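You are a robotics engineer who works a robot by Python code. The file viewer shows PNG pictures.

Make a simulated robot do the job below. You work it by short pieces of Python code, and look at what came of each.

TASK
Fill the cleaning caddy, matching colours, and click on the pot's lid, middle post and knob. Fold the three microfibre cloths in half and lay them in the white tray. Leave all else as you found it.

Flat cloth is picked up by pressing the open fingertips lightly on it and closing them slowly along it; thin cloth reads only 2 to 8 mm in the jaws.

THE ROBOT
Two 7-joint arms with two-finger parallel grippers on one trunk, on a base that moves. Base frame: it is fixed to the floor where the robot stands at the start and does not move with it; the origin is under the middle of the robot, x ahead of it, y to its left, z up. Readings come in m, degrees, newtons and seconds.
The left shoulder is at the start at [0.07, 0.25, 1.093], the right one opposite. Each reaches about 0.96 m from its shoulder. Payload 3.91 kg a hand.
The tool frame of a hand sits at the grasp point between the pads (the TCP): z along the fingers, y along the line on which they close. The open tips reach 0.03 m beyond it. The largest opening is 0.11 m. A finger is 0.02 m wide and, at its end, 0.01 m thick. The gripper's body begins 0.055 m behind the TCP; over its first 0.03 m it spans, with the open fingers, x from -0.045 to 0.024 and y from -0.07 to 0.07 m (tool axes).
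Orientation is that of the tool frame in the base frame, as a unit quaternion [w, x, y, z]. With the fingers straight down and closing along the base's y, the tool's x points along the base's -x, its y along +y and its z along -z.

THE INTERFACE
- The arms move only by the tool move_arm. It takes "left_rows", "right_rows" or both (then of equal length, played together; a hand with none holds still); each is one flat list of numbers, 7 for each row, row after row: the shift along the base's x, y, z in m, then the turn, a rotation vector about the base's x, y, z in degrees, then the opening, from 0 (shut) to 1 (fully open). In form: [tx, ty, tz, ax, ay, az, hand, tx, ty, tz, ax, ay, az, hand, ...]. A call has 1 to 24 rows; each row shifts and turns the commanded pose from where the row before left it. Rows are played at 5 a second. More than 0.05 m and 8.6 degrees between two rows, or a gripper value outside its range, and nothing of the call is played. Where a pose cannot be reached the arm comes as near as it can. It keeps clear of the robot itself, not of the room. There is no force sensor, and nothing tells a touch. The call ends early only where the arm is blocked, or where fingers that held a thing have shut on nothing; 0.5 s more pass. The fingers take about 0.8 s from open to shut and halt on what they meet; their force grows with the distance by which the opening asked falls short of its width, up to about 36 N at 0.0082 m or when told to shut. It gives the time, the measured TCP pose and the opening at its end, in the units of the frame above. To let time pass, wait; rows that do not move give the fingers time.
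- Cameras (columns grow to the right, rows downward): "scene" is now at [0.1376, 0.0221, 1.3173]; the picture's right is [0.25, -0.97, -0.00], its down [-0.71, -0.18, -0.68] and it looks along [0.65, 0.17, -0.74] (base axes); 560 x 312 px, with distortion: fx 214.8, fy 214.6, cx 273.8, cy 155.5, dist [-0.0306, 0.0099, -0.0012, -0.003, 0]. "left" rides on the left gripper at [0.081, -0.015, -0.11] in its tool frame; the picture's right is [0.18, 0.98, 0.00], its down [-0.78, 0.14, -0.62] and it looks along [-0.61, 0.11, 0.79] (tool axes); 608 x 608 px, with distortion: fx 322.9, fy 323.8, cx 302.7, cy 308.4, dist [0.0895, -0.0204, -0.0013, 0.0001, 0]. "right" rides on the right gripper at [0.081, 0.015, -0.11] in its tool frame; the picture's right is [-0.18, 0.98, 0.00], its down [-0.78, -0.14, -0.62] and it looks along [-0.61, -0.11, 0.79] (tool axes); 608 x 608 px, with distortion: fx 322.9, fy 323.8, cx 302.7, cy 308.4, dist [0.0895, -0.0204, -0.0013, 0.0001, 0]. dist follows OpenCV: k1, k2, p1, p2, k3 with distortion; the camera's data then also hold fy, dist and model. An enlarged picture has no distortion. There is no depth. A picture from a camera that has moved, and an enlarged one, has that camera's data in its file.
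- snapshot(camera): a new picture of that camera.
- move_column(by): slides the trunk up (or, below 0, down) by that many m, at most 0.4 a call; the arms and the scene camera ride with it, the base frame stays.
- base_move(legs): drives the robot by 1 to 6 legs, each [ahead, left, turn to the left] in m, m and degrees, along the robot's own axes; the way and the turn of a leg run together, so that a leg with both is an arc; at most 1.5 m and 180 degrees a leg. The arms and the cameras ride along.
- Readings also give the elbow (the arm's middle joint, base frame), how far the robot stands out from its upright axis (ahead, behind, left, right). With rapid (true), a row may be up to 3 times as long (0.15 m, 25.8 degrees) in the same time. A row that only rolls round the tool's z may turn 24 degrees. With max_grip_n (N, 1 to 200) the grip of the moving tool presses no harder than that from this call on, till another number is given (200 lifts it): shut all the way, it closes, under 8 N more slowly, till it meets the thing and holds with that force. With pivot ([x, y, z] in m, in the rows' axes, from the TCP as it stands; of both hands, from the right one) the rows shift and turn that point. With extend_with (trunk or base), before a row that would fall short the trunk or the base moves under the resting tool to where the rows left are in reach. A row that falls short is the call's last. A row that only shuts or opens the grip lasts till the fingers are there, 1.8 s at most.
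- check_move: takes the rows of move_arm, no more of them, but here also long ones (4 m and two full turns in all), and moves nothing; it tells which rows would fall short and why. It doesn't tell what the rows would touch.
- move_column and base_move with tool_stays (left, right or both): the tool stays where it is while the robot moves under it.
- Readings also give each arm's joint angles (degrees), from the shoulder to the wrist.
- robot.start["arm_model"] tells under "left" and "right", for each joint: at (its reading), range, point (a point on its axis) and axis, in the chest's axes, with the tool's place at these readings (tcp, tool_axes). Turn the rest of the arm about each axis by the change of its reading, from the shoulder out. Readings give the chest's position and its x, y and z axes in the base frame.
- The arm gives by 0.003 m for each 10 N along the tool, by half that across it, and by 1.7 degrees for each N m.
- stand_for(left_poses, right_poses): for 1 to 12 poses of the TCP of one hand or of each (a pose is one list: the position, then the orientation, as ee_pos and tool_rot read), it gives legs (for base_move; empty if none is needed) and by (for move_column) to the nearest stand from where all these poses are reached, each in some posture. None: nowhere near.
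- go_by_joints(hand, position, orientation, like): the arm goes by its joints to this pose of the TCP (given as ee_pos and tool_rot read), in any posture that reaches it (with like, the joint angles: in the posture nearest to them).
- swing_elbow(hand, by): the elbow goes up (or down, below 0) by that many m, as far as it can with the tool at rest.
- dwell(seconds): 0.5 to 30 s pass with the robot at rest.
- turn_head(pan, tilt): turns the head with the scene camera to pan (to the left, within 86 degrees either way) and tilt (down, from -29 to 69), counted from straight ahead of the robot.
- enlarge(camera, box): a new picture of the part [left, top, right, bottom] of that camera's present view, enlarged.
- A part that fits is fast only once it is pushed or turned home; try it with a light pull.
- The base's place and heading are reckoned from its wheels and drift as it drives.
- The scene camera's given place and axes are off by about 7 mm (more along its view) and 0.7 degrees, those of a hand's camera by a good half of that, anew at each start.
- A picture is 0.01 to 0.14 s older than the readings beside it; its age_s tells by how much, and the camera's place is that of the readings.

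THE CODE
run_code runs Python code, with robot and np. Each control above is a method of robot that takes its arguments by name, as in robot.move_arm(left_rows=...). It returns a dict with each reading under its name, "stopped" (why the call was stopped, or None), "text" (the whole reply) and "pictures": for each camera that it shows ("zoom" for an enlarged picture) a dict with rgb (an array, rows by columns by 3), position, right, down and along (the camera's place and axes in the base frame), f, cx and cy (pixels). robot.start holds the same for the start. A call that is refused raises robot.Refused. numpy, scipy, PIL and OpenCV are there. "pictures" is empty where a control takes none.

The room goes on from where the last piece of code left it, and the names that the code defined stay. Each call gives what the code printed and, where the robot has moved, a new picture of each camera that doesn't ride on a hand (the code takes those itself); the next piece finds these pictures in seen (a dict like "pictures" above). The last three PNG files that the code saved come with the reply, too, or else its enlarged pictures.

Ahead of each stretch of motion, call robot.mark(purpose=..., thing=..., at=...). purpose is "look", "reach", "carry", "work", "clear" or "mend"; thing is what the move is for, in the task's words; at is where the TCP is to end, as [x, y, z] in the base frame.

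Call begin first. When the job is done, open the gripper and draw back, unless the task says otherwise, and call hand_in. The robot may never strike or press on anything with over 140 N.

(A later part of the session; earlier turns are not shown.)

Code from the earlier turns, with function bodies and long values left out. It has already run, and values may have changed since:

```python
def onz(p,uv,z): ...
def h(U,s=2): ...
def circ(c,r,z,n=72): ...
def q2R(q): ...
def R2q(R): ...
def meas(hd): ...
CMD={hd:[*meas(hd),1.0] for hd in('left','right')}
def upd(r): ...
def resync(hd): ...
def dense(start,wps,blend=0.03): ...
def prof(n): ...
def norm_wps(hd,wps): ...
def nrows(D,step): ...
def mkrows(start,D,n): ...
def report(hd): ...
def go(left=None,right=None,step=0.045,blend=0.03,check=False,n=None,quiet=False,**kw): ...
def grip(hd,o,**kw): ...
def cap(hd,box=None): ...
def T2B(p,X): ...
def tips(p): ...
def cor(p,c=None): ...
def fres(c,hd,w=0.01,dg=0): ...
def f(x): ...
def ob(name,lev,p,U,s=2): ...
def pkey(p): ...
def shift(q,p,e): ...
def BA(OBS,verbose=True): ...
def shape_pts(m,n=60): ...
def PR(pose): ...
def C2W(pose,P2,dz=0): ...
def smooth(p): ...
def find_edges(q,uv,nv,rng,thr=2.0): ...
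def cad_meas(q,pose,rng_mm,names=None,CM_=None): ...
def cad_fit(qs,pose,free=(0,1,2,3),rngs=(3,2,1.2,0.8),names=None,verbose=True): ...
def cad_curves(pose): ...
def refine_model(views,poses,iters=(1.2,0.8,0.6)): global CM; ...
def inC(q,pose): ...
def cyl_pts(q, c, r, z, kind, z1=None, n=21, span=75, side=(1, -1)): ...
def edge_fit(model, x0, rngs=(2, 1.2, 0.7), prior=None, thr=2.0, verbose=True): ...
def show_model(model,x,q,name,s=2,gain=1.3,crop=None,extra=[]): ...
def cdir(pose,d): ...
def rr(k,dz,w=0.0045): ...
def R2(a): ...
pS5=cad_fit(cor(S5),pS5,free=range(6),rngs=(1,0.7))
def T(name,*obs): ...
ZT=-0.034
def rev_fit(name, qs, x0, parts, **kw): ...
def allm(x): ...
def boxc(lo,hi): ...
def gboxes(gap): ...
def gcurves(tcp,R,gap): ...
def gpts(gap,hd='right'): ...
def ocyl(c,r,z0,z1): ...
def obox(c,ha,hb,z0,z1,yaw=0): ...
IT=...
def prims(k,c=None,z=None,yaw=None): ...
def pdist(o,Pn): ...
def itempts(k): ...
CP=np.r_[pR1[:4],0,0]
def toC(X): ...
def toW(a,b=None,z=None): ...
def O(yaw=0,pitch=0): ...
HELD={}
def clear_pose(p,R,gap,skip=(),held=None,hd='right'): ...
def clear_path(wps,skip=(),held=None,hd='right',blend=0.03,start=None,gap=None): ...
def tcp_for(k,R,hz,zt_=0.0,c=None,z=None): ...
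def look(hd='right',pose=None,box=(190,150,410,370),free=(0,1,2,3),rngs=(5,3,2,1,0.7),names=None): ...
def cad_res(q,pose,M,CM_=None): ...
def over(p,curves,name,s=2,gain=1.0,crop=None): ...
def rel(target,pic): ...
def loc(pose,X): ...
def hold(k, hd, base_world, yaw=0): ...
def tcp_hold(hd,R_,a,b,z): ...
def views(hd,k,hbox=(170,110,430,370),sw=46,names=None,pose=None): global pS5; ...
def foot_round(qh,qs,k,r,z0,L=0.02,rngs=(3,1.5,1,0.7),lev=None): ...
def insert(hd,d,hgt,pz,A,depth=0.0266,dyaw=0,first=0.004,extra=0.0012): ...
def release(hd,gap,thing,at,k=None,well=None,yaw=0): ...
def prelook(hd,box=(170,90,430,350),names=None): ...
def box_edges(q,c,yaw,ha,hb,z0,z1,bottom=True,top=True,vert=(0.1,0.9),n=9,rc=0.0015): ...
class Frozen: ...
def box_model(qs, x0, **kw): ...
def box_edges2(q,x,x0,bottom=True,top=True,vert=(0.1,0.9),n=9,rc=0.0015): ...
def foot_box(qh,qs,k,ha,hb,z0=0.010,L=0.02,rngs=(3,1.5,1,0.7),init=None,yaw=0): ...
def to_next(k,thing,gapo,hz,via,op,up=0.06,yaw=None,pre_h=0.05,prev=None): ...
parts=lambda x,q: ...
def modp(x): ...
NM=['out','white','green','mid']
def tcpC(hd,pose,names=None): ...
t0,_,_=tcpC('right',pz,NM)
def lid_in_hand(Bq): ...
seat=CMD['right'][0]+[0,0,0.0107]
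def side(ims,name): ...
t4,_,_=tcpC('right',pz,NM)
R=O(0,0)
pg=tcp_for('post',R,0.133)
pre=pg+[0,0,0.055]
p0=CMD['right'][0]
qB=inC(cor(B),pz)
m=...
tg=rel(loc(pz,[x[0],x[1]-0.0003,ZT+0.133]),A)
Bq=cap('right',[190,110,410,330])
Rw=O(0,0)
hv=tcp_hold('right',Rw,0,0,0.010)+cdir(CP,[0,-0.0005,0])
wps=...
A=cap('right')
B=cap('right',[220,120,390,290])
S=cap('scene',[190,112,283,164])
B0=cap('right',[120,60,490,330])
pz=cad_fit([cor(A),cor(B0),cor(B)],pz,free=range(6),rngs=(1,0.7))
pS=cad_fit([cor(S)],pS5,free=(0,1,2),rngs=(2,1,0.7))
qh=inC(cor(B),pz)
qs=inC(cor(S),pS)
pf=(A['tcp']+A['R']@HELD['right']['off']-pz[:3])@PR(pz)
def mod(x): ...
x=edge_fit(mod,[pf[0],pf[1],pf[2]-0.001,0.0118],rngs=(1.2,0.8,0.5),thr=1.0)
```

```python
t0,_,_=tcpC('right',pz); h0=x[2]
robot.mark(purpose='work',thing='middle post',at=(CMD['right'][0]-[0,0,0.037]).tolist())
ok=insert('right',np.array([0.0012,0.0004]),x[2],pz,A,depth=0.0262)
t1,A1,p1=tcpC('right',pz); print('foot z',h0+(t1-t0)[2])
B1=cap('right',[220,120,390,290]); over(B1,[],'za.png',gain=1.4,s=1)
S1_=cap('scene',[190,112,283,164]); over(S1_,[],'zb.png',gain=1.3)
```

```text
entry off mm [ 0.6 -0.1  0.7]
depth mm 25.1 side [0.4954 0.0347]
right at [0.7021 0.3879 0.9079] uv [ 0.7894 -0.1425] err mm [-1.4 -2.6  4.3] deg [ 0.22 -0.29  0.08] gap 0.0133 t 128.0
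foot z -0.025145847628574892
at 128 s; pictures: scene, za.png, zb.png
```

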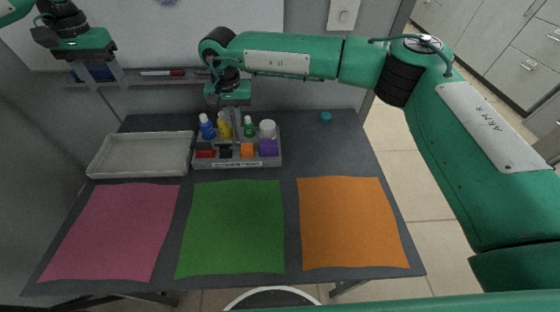

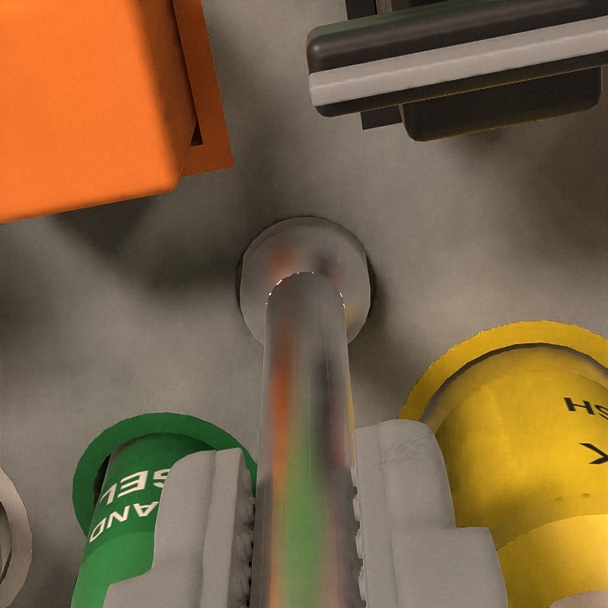

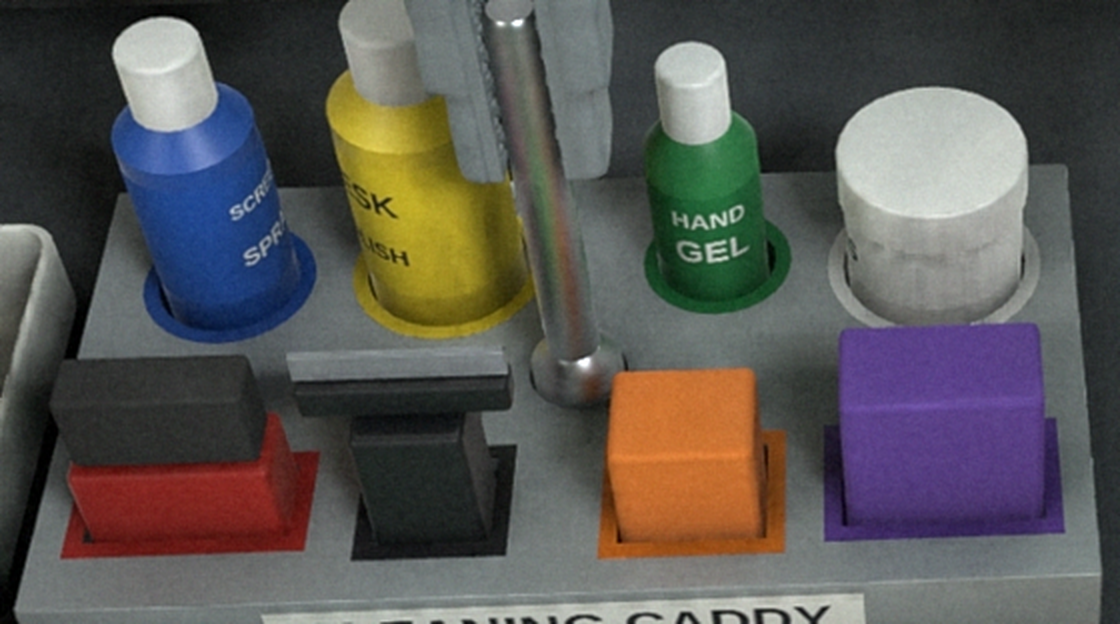

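```python
go(right=[(CMD['right'][0]-[0,0,0.009],)],n=3)
t2,A2,p2=tcpC('right',pz); print('foot z',h0+(t2-t0)[2],(t2-t0)[:2])
B2=cap('right',[220,120,390,290]); S2_=cap('scene',[190,112,283,164])
side([over(b,[],None,gain=1.4,crop=(380,350,880,1216)) for b in(B1,B2)],'za.png')
side([over(s_,[],None,s=3,crop=(620,0,1100,700),gain=1.2) for s_ in(S1_,S2_)],'zb.png')
```

```text
right at [0.7024 0.388  0.9068] uv [ 0.7897 -0.1426] err mm [-1.1 -2.5 12.2] deg [ 0.26 -0.39  0.08] gap 0.0133 t 128.8
foot z -0.026221531975383315 [0.0018 0.0003]
at 129 s; pictures: scene, za.png, zb.png
```

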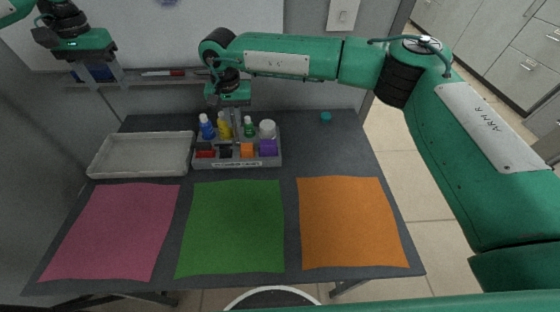

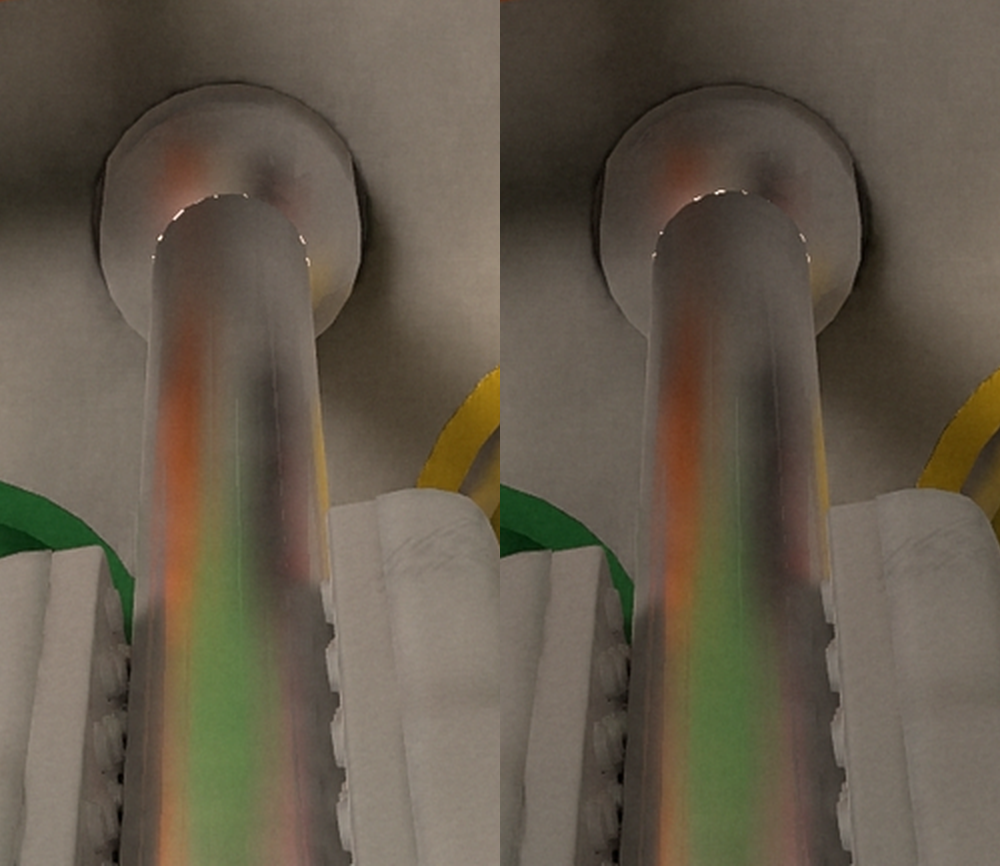

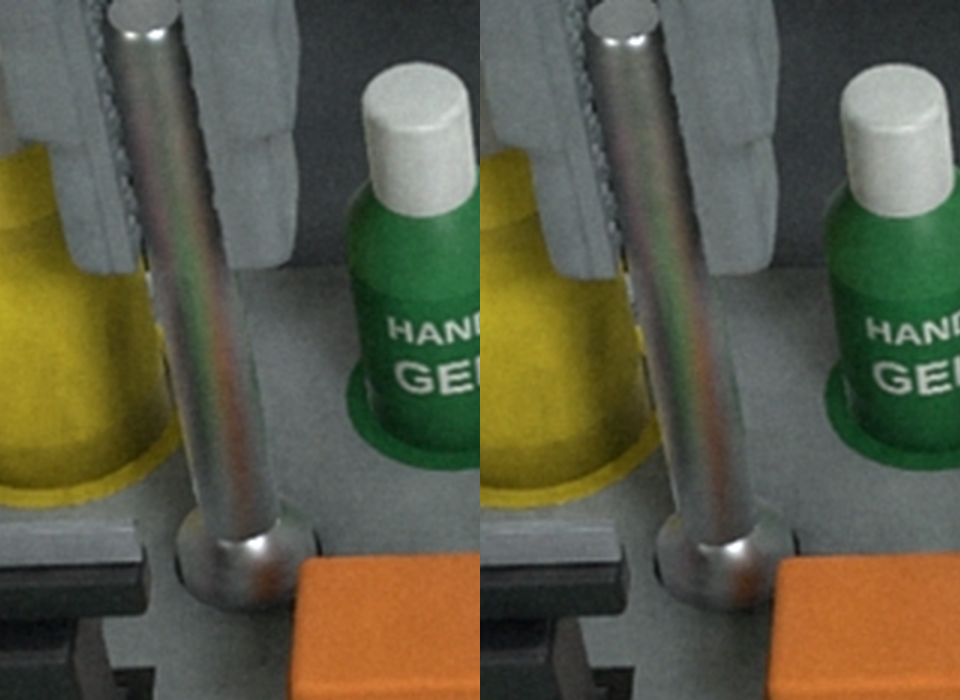

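```python
seat=CMD['right'][0]+[0,0,0.0104]
go(right=[(seat+[0,0,0.003],)],n=3)
t3,A3,p3=tcpC('right',pz); print('foot z',h0+(t3-t0)[2],(t3-t0)[:2])
B3=cap('right',[220,120,390,290]); S3_=cap('scene',[190,112,283,164]); pS3=cad_fit([cor(S3_)],pS,free=(0,1,2),rngs=(2,1,0.7))
side([over(s_,[],None,s=3,crop=(620,0,1100,936),gain=1.2) for s_ in(S2_,S3_)],'zb.png')
```

```text
right at [0.7025 0.3881 0.9068] uv [ 0.7898 -0.1426] err mm [-1.  -2.4 -1.2] deg [ 0.26 -0.39  0.08] gap 0.0133 t 129.6
foot z -0.026206094377878845 [0.002  0.0004]
caddy [ 0.7947 -0.1431  0.8018] yaw 39.06 tilt [-0.16  0.04] n 427 med 0.11
at 130 s; pictures: scene, zb.png
```

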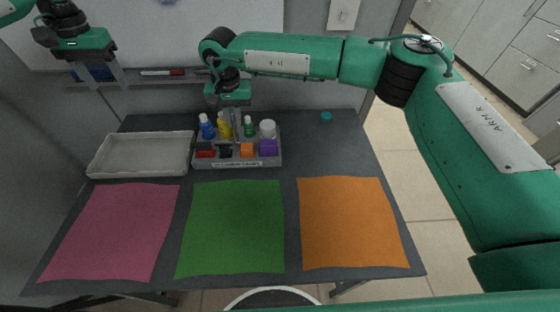

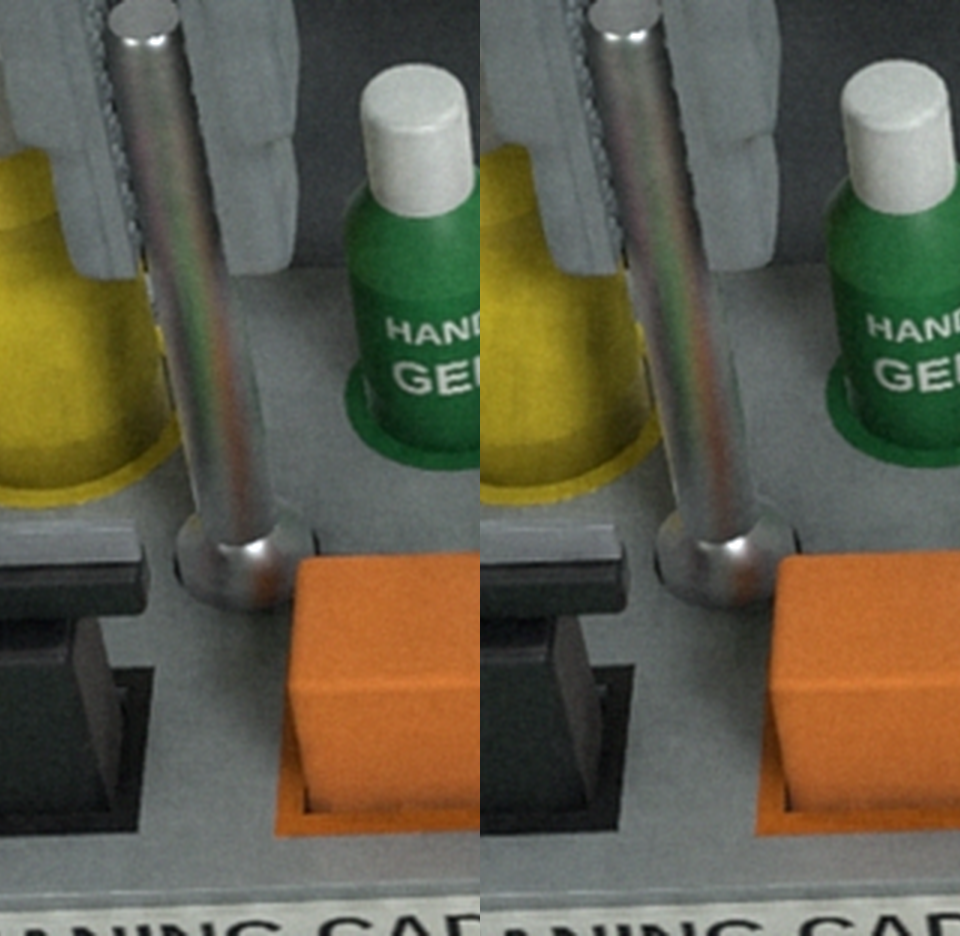

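```python
p0=CMD['right'][0].copy()
robot.mark(purpose='clear',thing='middle post',at=(p0+[0,0,0.06]).tolist())
go(right=[(p0-[0,0,0.002],None,0.028/0.11)],n=2,quiet=True); HELD.pop('right'); IT['post']['c']=[0,0]; IT['post']['z']=-0.0262
R=O(0,0); pg=tcp_for('knob',R,0.035); pre=pg+[0,0,0.034]; p0=CMD['right'][0]
wps=[(p0+[0,0,0.064],None,None),(toW(0.04,-0.15,0.16),R,0.45),(pre+[-0.008,-0.008,0.05],R,0.56),(pre,R,0.56)]
clear_path(wps,blend=0.015); clear_path(wps+[(pg,)],skip=['knob','post'],blend=0.015)
robot.mark(purpose='reach',thing='knob',at=pg.tolist())
go(right=wps,blend=0.015)
A=cap('right'); B=cap('right',[200,130,400,330]); pz=CP.copy(); qB=inC(cor(B),pz)
S=cap('scene',[280,92,373,144]); Sp=cap('scene',[190,95,283,147]); pS=cad_fit([cor(cap('scene',[188,112,292,170]))],pS5,free=(0,1,2),rngs=(2,1,0.7)); qs=inC(cor(S),pS); qsp=inC(cor(Sp),pS)
over(B,[],'za.png',gain=1.6); over(S,[],'zb.png',gain=1.6); over(Sp,[],'zc.png',gain=1.3)
```

```text
clear mm: {'post': 7, 'yellow': 15, 'wall': 17, 'knob': 19, 'green': 24, 'black': 37}
clear mm: {'table': 5, 'yellow': 15, 'wall': 17, 'green': 24, 'black': 37, 'orange': 50}
right at [1.0061 0.229  0.8351] uv [ 0.9248 -0.4576] err mm [-0.7 -2.8  1.6] deg [-0.03 -0.25 -0.03] gap 0.0626 t 133.6
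caddy [ 0.7945 -0.1431  0.8021] yaw 39.06 tilt [-0.16  0.04] n 422 med 0.1
at 134 s; pictures: scene, za.png, zb.png, zc.png
```

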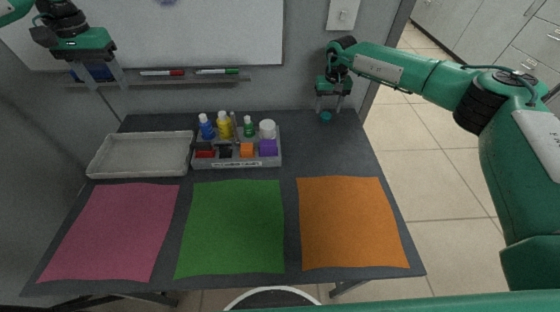

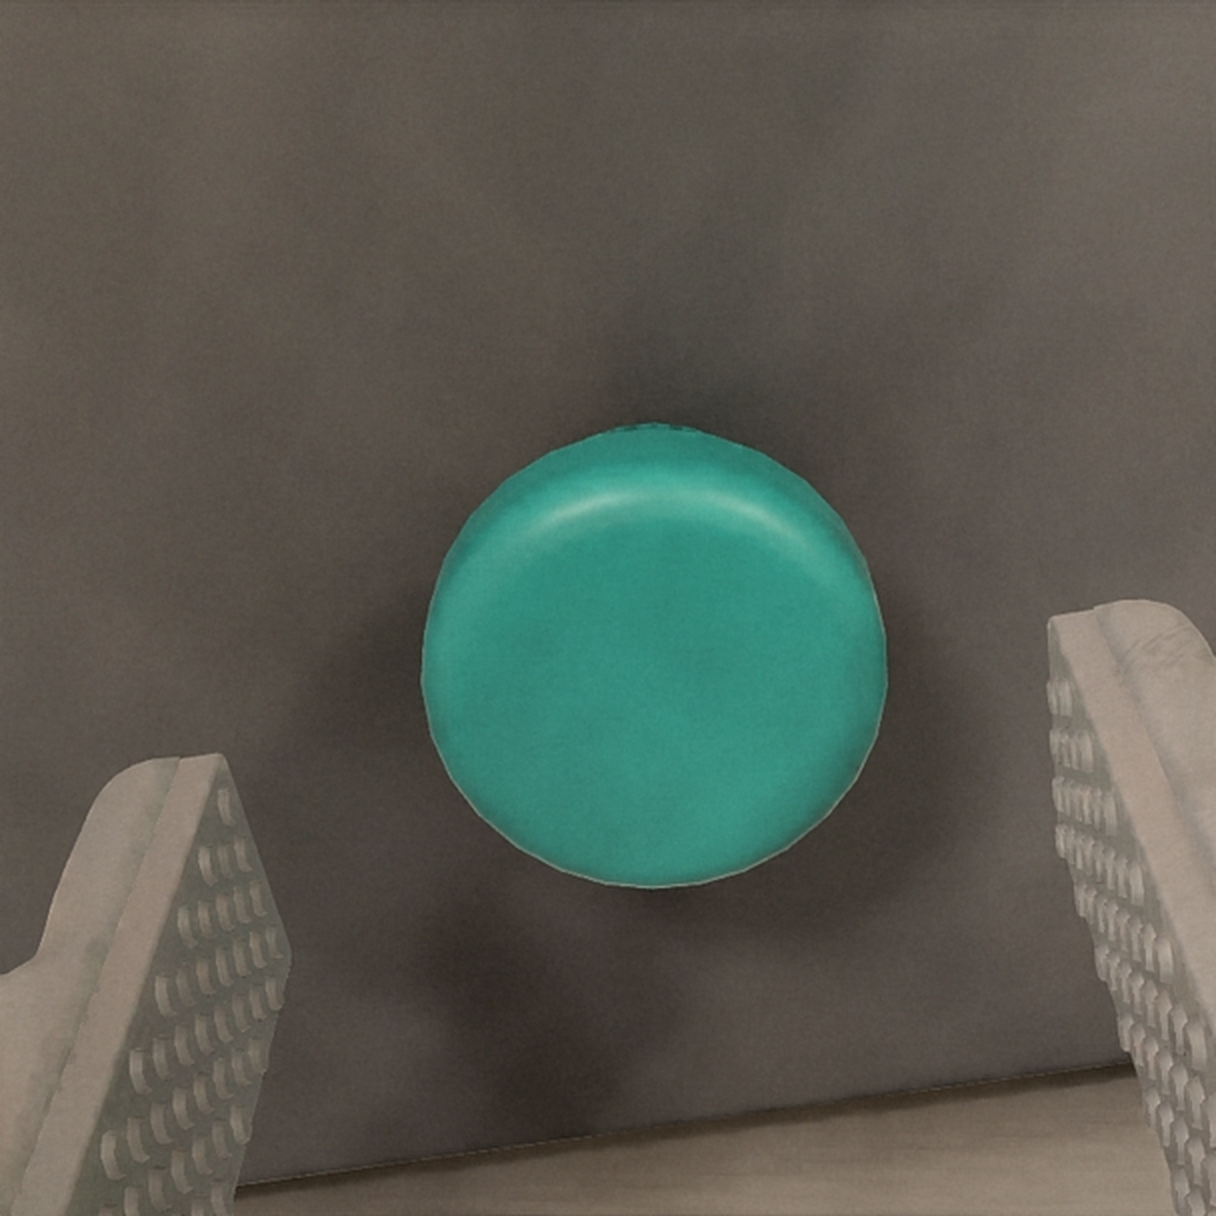

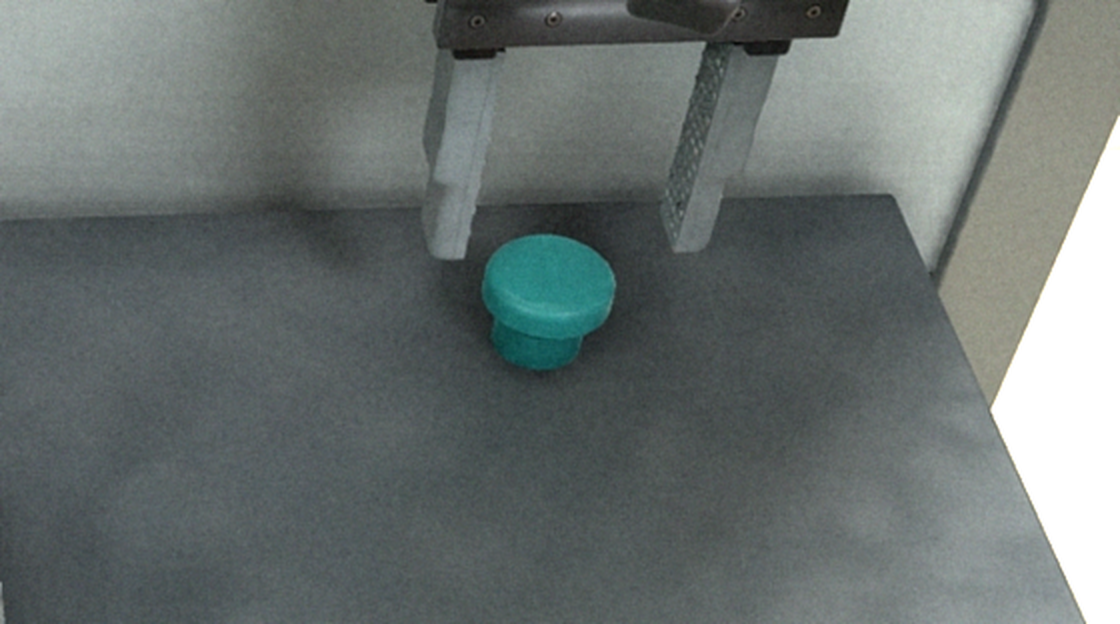

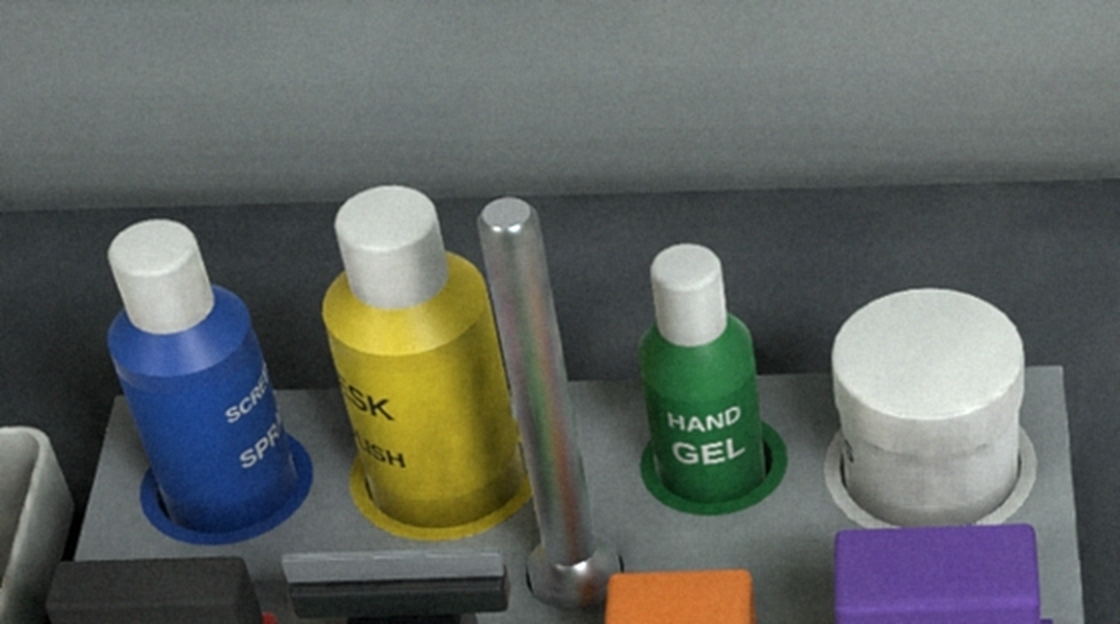

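```python
print(onz(qs,h((540,368)),ZT),onz(qs,h((492,335)),ZT),onz(qs,h((549,272)),-0.008))
def kparts(x,q): return [(x[2],x[3],'far',None,21,70),(x[2],x[4],'near',None,21,70),(x[2],x[4]+0.001,'side',x[3]-0.002),(x[5],x[6],'near',None,21,70)]
xk,m=rev_fit('knob scene',[qs],[0.1335,-0.3145,0.02,-0.0095,-0.0165,0.0135,ZT],kparts,prior=lambda x:[(x[6]-ZT)/0.0001],rngs=(2.5,1.5,1,0.6))
show_model(m,xk,qs,'zb.png',s=6,crop=(1350,620,1950,1180),gain=1.6)
x,m=rev_fit('knob hand',[qB],[0.134,-0.315,xk[2],xk[3],xk[4]],lambda x,q:[(x[2],x[3],'far',None,21,80),(x[2],x[4],'near',None,11,(20,80)),(x[2],x[4],'near',None,11,(-80,-20))],prior=lambda x:[(x[2]-xk[2])/0.00003,(x[3]-x[4]-xk[3]+xk[4])/0.001],rngs=(3,2,1,0.6))
show_model(m,x,qB,'za.png',s=1,gain=1.5); print('tcp',toC(A['tcp']))
xq,mq=rev_fit('post',[qsp],[0,0,0.007,0.119],lambda x,q:[(x[2],x[3],'far',None,15,60),(x[2],0.095,'side',0.114)],prior=lambda x:[x[0]/0.0001],rngs=(2,1,0.6))
```

```text
[ 0.1202 -0.3132 -0.034 ] [ 0.1363 -0.301  -0.034 ] [ 0.1352 -0.3141 -0.008 ]
knob scene fit [ 0.1333 -0.3143  0.02   -0.0082 -0.0157  0.0136 -0.034 ] n 84 of 83 med mm 0.073
knob hand fit [ 0.1338 -0.3163  0.02   -0.0114 -0.0189] n 45 of 43 med mm 0.047
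tcp [ 0.1337 -0.3168  0.0366]
post fit [ 0.     -0.0001  0.0071  0.1211] n 32 of 35 med mm 0.1
at 134 s; pictures: zb.png, za.png
```

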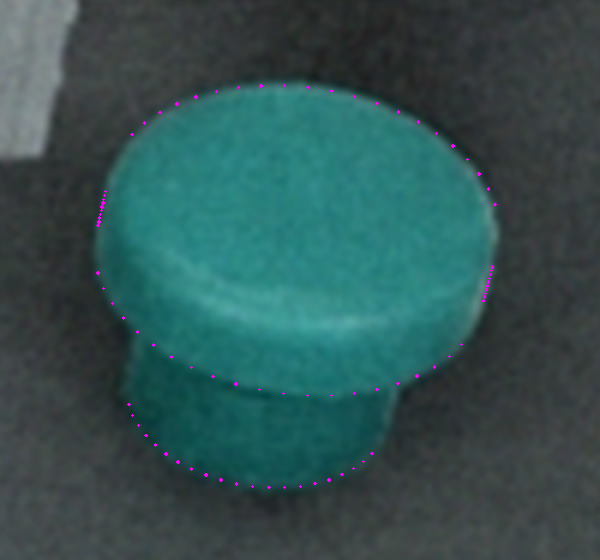

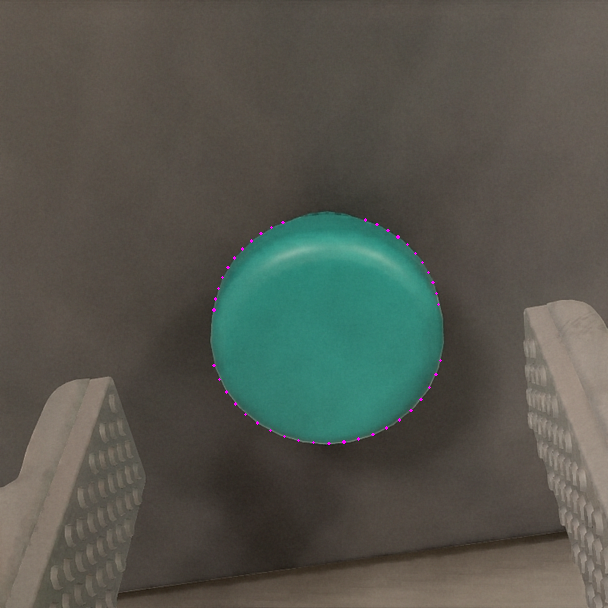

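```python
tg=rel(loc(pz,[x[0]-0.0005,x[1]-0.0002,-0.0358+0.040]),A); print((tg-CMD['right'][0])*1000)
go(right=[(tg,R,0.48)],step=0.016)
grip('right',0.0,max_grip_n=200)
Bk=cap('right',[200,170,400,370]); over(Bk,[],'zc.png',s=1,gain=1.4)
IT['knob']['parts']=[('c',0.0136,0,0.018),('c',0.0203,0.018,0.027)]
hold('knob','right',tg-[0,0,0.040])
Rw=O(0,0); hv=tcp_hold('right',Rw,0,0,0.1215+0.010)+cdir(CP,[0.0005,0,0])
wps=[(tcp_hold('right',R,0.12,-0.305,0.03),R),(tcp_hold('right',R,0.04,-0.12,0.14),R),(hv+[0,0,0.012],Rw),(hv,Rw)]
clear_path(wps,skip=['knob'],held=HELD['right']['pts'],gap=0.04,blend=0.015)
clear_path([(hv-[0,0,0.03],)],skip=['knob'],gap=0.055,start=[hv,Rw,0.4])
robot.mark(purpose='carry',thing='knob',at=(hv-[0,0,0.024]).tolist())
go(right=wps,blend=0.015)
A=cap('right'); B=cap('right',[215,130,395,310]); over(B,[],'za.png',gain=1.4)
S=cap('scene',[186,82,279,134]); over(S,[],'zb.png',gain=1.3)
```

```text
[ -0.4974  -0.0333 -32.3501]
right at [1.0056 0.229  0.8024] uv [ 0.9244 -0.4573] err mm [-0.7 -2.8  1.2] deg [ 0.18  0.18 -0.03] gap 0.0544 t 134.8
right at [1.0056 0.2292 0.8025] uv [ 0.9245 -0.4571] err mm [-0.7 -2.6  1.3] deg [ 0.07  0.15 -0.03] gap 0.0381 t 135.4
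clear mm: {'held-table': -3, 'table': 7, 'held-post': 11, 'wall': 18, 'post': 24, 'held-wall': 49}
clear mm: {'post': 21, 'yellow': 28, 'green': 47, 'blue': 63, 'black': 63, 'red': 78}
right at [0.7019 0.3879 0.9716] uv [ 0.7892 -0.1423] err mm [-0.8 -2.5  1.6] deg [ 0.18  0.18 -0.03] gap 0.0381 t 138.2
at 138 s; pictures: scene, zc.png, za.png, zb.png
```

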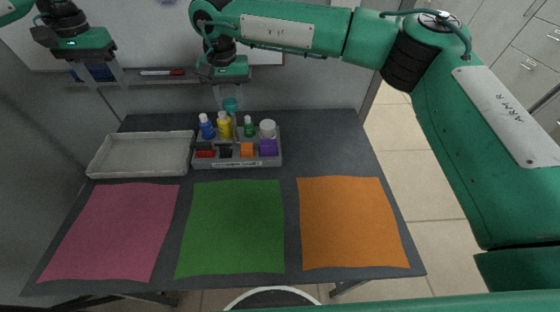

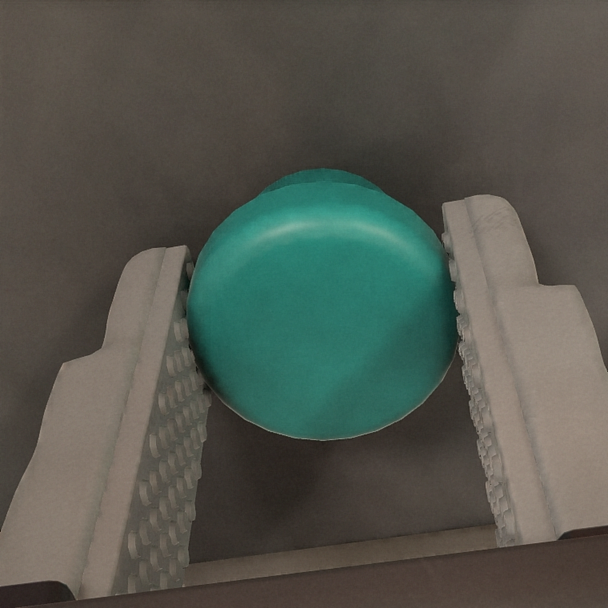

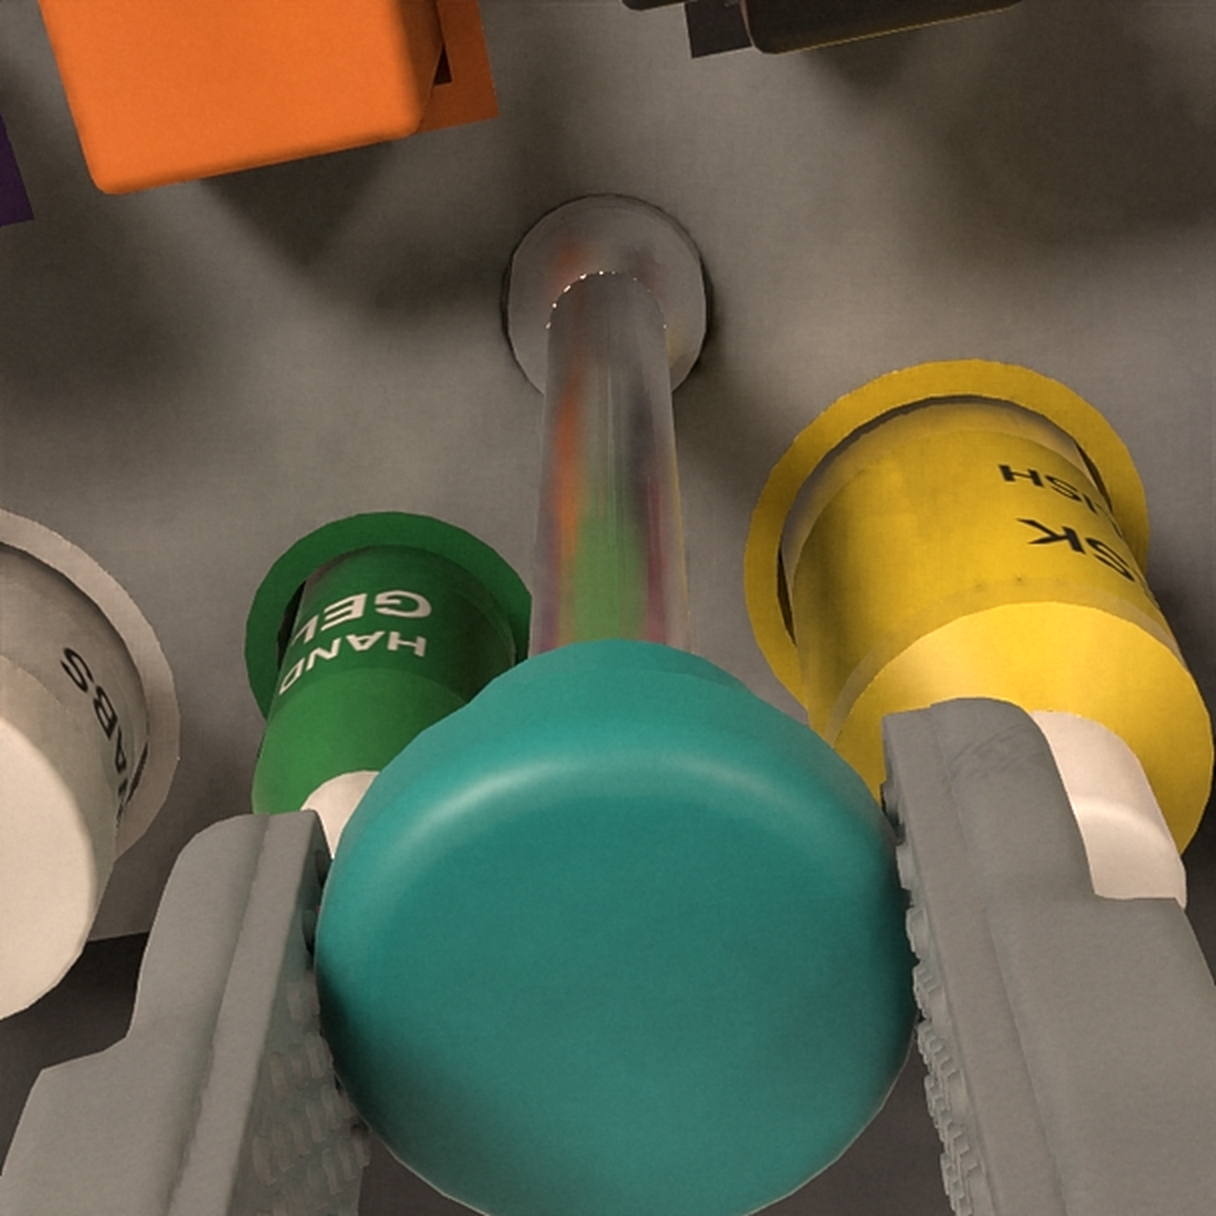

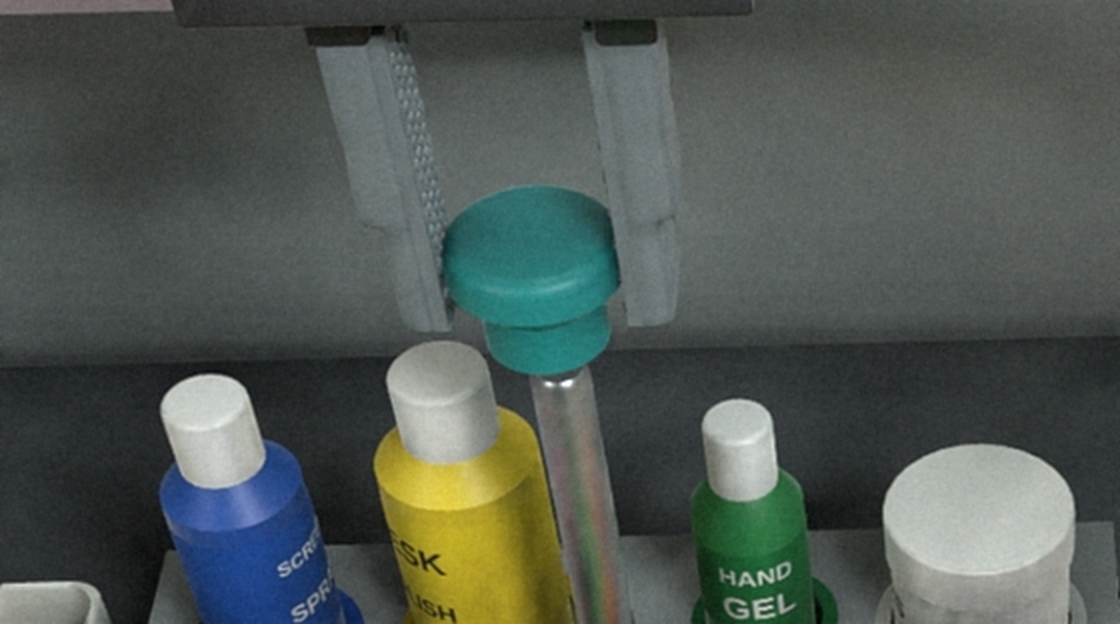

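```python
B0=cap('right',[120,40,490,330]); B1=cap('right',[215,190,395,370])
pz=cad_fit([cor(A),cor(B0)],np.r_[CP[:3]+cdir(CP,[-0.001,-0.001,0]),CP[3:]],rngs=(3,2,1,0.7)); pz=cad_fit([cor(A),cor(B0),cor(B)],pz,free=range(6),rngs=(1,0.7))
Sf=cap('scene',[188,112,292,170]); pS=cad_fit([cor(Sf)],pS5,free=(0,1,2),rngs=(2,1,0.7))
qh=inC(cor(B1),pz); qs=inC(cor(S),pS); pf=(A['tcp']+A['R']@HELD['right']['off']-pz[:3])@PR(pz); print('pred',pf,'tcp',(A['tcp']-pz[:3])@PR(pz))
def mod(x): return [(qh,*cyl_pts(qh,x,x[3],x[2],'near',span=42)),(qh,*cyl_pts(qh,x,x[4],x[5],'far',span=55)),(qs,*cyl_pts(qs,x,x[3],x[2],'near',span=75)),(qs,*cyl_pts(qs,x,x[4],x[5],'far',span=55)),(qs,*cyl_pts(qs,x,x[3],x[2]+0.001,'side',x[2]+0.007))]
x=edge_fit(mod,[pf[0],pf[1],pf[2],0.0136,0.02,pf[2]+0.0258],rngs=(2,1.2,0.6),thr=1.0,prior=lambda x:[(x[4]-0.020)/0.0005])
def modp(x): return [(qh,*cyl_pts(qh,x,x[2],0.06,'side',0.1)),(qs,*cyl_pts(qs,x,x[2],0.095,'side',0.115))]
xq=edge_fit(modp,[0,0,0.007],rngs=(1.2,0.6),thr=1.0)
show_model(lambda _:mod(x)+modp(xq),0,qh,'za.png',s=1); show_model(lambda _:mod(x)+modp(xq),0,qs,'zb.png',s=4,crop=(800,300,1400,1000))
```

```text
caddy [ 0.7905 -0.1423  0.7983] yaw 39.15 tilt [0. 0.] n 845 med 0.16
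caddy [ 0.7905 -0.1423  0.7983] yaw 39.18 tilt [ 0.3  -0.09] n 1017 med 0.15
caddy [ 0.7945 -0.1433  0.8022] yaw 39.06 tilt [-0.16  0.04] n 421 med 0.11
pred [-0.0007  0.0006  0.1333] tcp [-0.0005  0.0005  0.1733]
fit [-0.0006  0.0004  0.1325  0.0138  0.02    0.1585] n 104 of 104 med mm 0.094
fit [0.0004 0.     0.0071] n 38 of 40 med mm 0.059
at 138 s; pictures: za.png, zb.png
```

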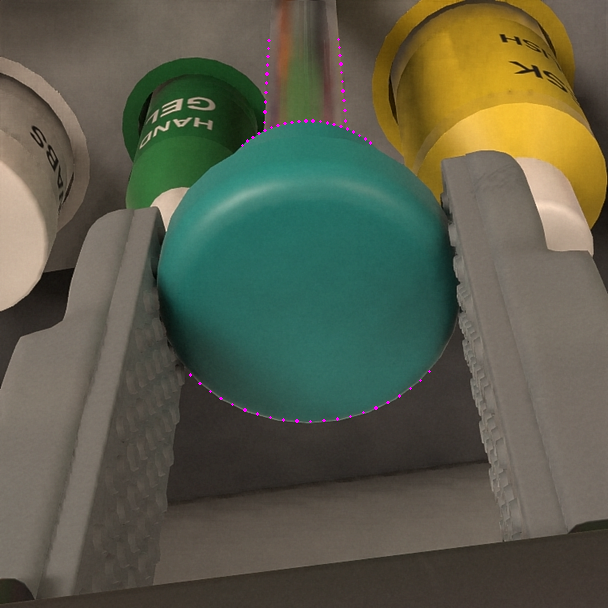

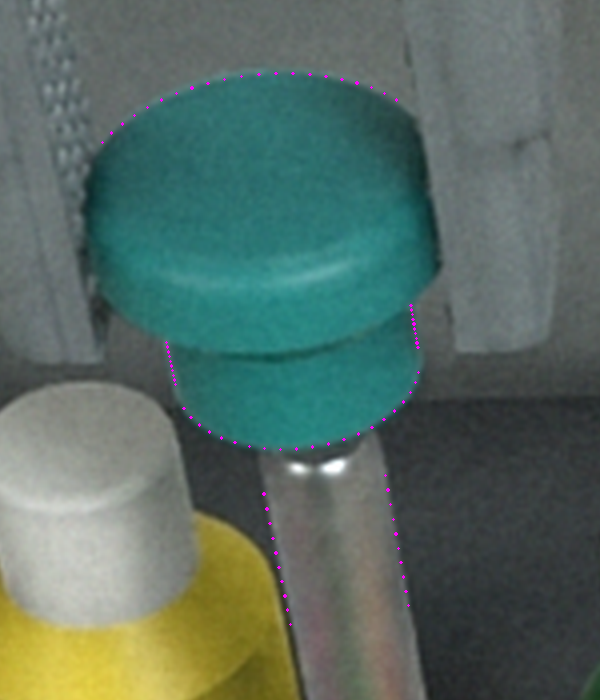

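```python
t0,_,_=tcpC('right',pz); h0=0.1325-0.1215; p0=CMD['right'][0].copy(); dv=cdir(pz,[0.0007,-0.0004,0])
robot.mark(purpose='work',thing='knob',at=(p0+dv-[0,0,0.027]).tolist())
go(right=[(p0+dv-[0,0,0.005],),(p0+dv-[0,0,0.017],)],n=4,blend=0.002)
t1,_,_=tcpC('right',pz); d1=-(h0+(t1-t0)[2]); print('depth',d1,(t1-t0)[:2])
if d1>0.0042:
    go(right=[(p0+dv-[0,0,0.028],)],n=3)
    t1,_,_=tcpC('right',pz); d1=-(h0+(t1-t0)[2]); print('depth',d1,(t1-t0)[:2])
B2=cap('right',[215,190,395,370]); S2_=cap('scene',[186,82,279,134])
side([over(b,[],None,s=1,gain=1.3) for b in(B1,B2)],'za.png'); side([over(s_,[],None,s=3,crop=(600,200,1100,800),gain=1.2) for s_ in(S,S2_)],'zb.png')
```

```text
right at [0.7029 0.3883 0.9542] uv [ 0.7903 -0.1427] err mm [-0.6 -2.2  1.2] deg [ 0.11  0.04 -0.03] gap 0.0381 t 139.4
depth 0.006222946510602206 [ 0.0011 -0.0003]
right at [0.7027 0.3885 0.9503] uv [ 0.7902 -0.1424] err mm [-0.8 -2.   8.3] deg [ 0.25 -0.03 -0.03] gap 0.0381 t 140.3
depth 0.010284256181114976 [0.0011 0.0001]
at 140 s; pictures: scene, za.png, zb.png
```

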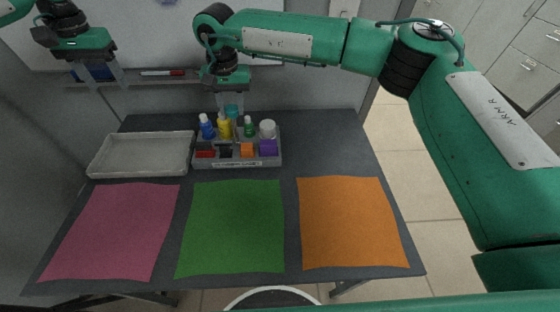

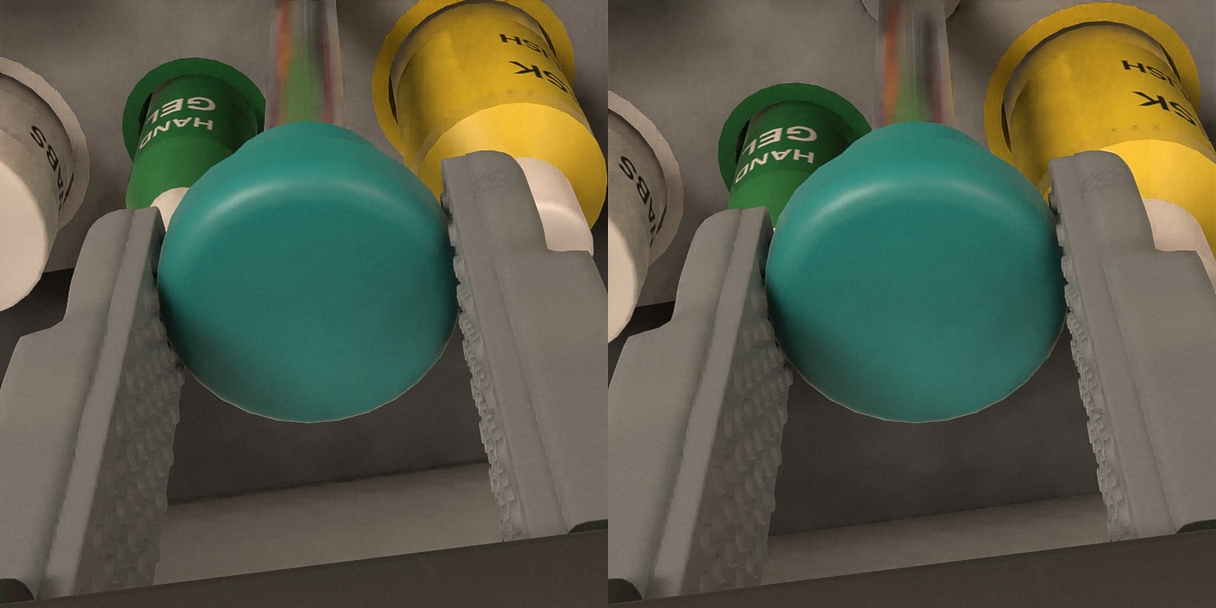

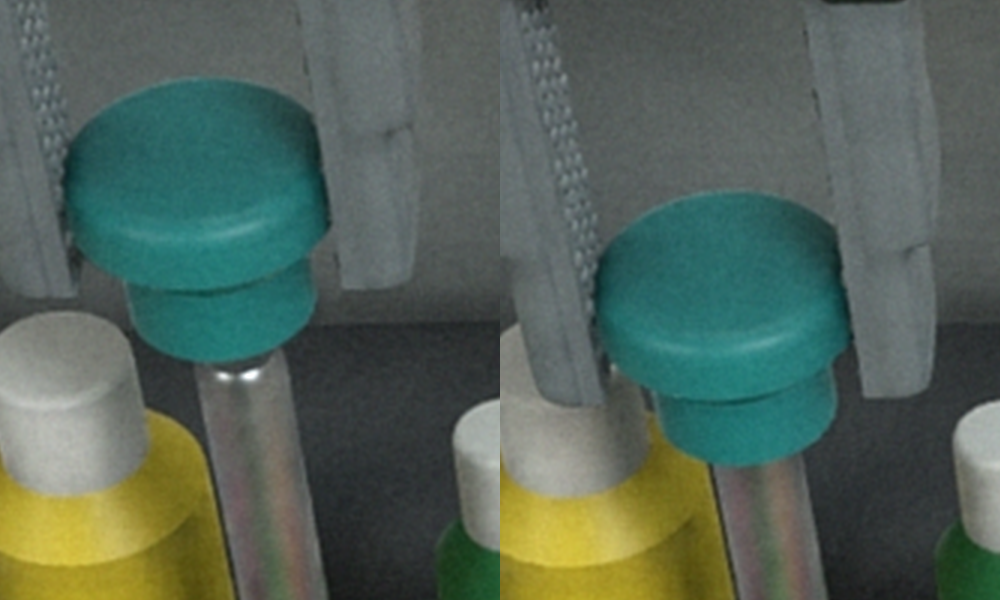

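```python
go(right=[(CMD['right'][0]-[0,0,0.005],)],n=2)
t2,_,_=tcpC('right',pz); d2=-(h0+(t2-t0)[2]); print('depth pressed',d2)
seat=p0+dv-[0,0,h0+d2]
go(right=[(seat+[0,0,0.003],)],n=3)
t3,_,_=tcpC('right',pz); d3=-(h0+(t3-t0)[2]); print('depth pulled',d3)
B3=cap('right',[215,190,395,370]); S3_=cap('scene',[186,82,279,134])
side([over(b,[],None,s=1,gain=1.3) for b in(B2,B3)],'za.png'); side([over(s_,[],None,s=3,crop=(600,200,1100,800),gain=1.2) for s_ in(S2_,S3_)],'zb.png')
```

```text
right at [0.7025 0.3883 0.9493] uv [ 0.7899 -0.1424] err mm [-1.  -2.2 12.3] deg [ 0.11  0.04 -0.03] gap 0.0381 t 140.9
depth pressed 0.011321706204039078
right at [0.7027 0.3885 0.9494] uv [ 0.7902 -0.1424] err mm [-0.8 -2.  -1.3] deg [ 0.11  0.04 -0.03] gap 0.0381 t 141.7
depth pulled 0.01122828973282397
at 142 s; pictures: scene, za.png, zb.png
```

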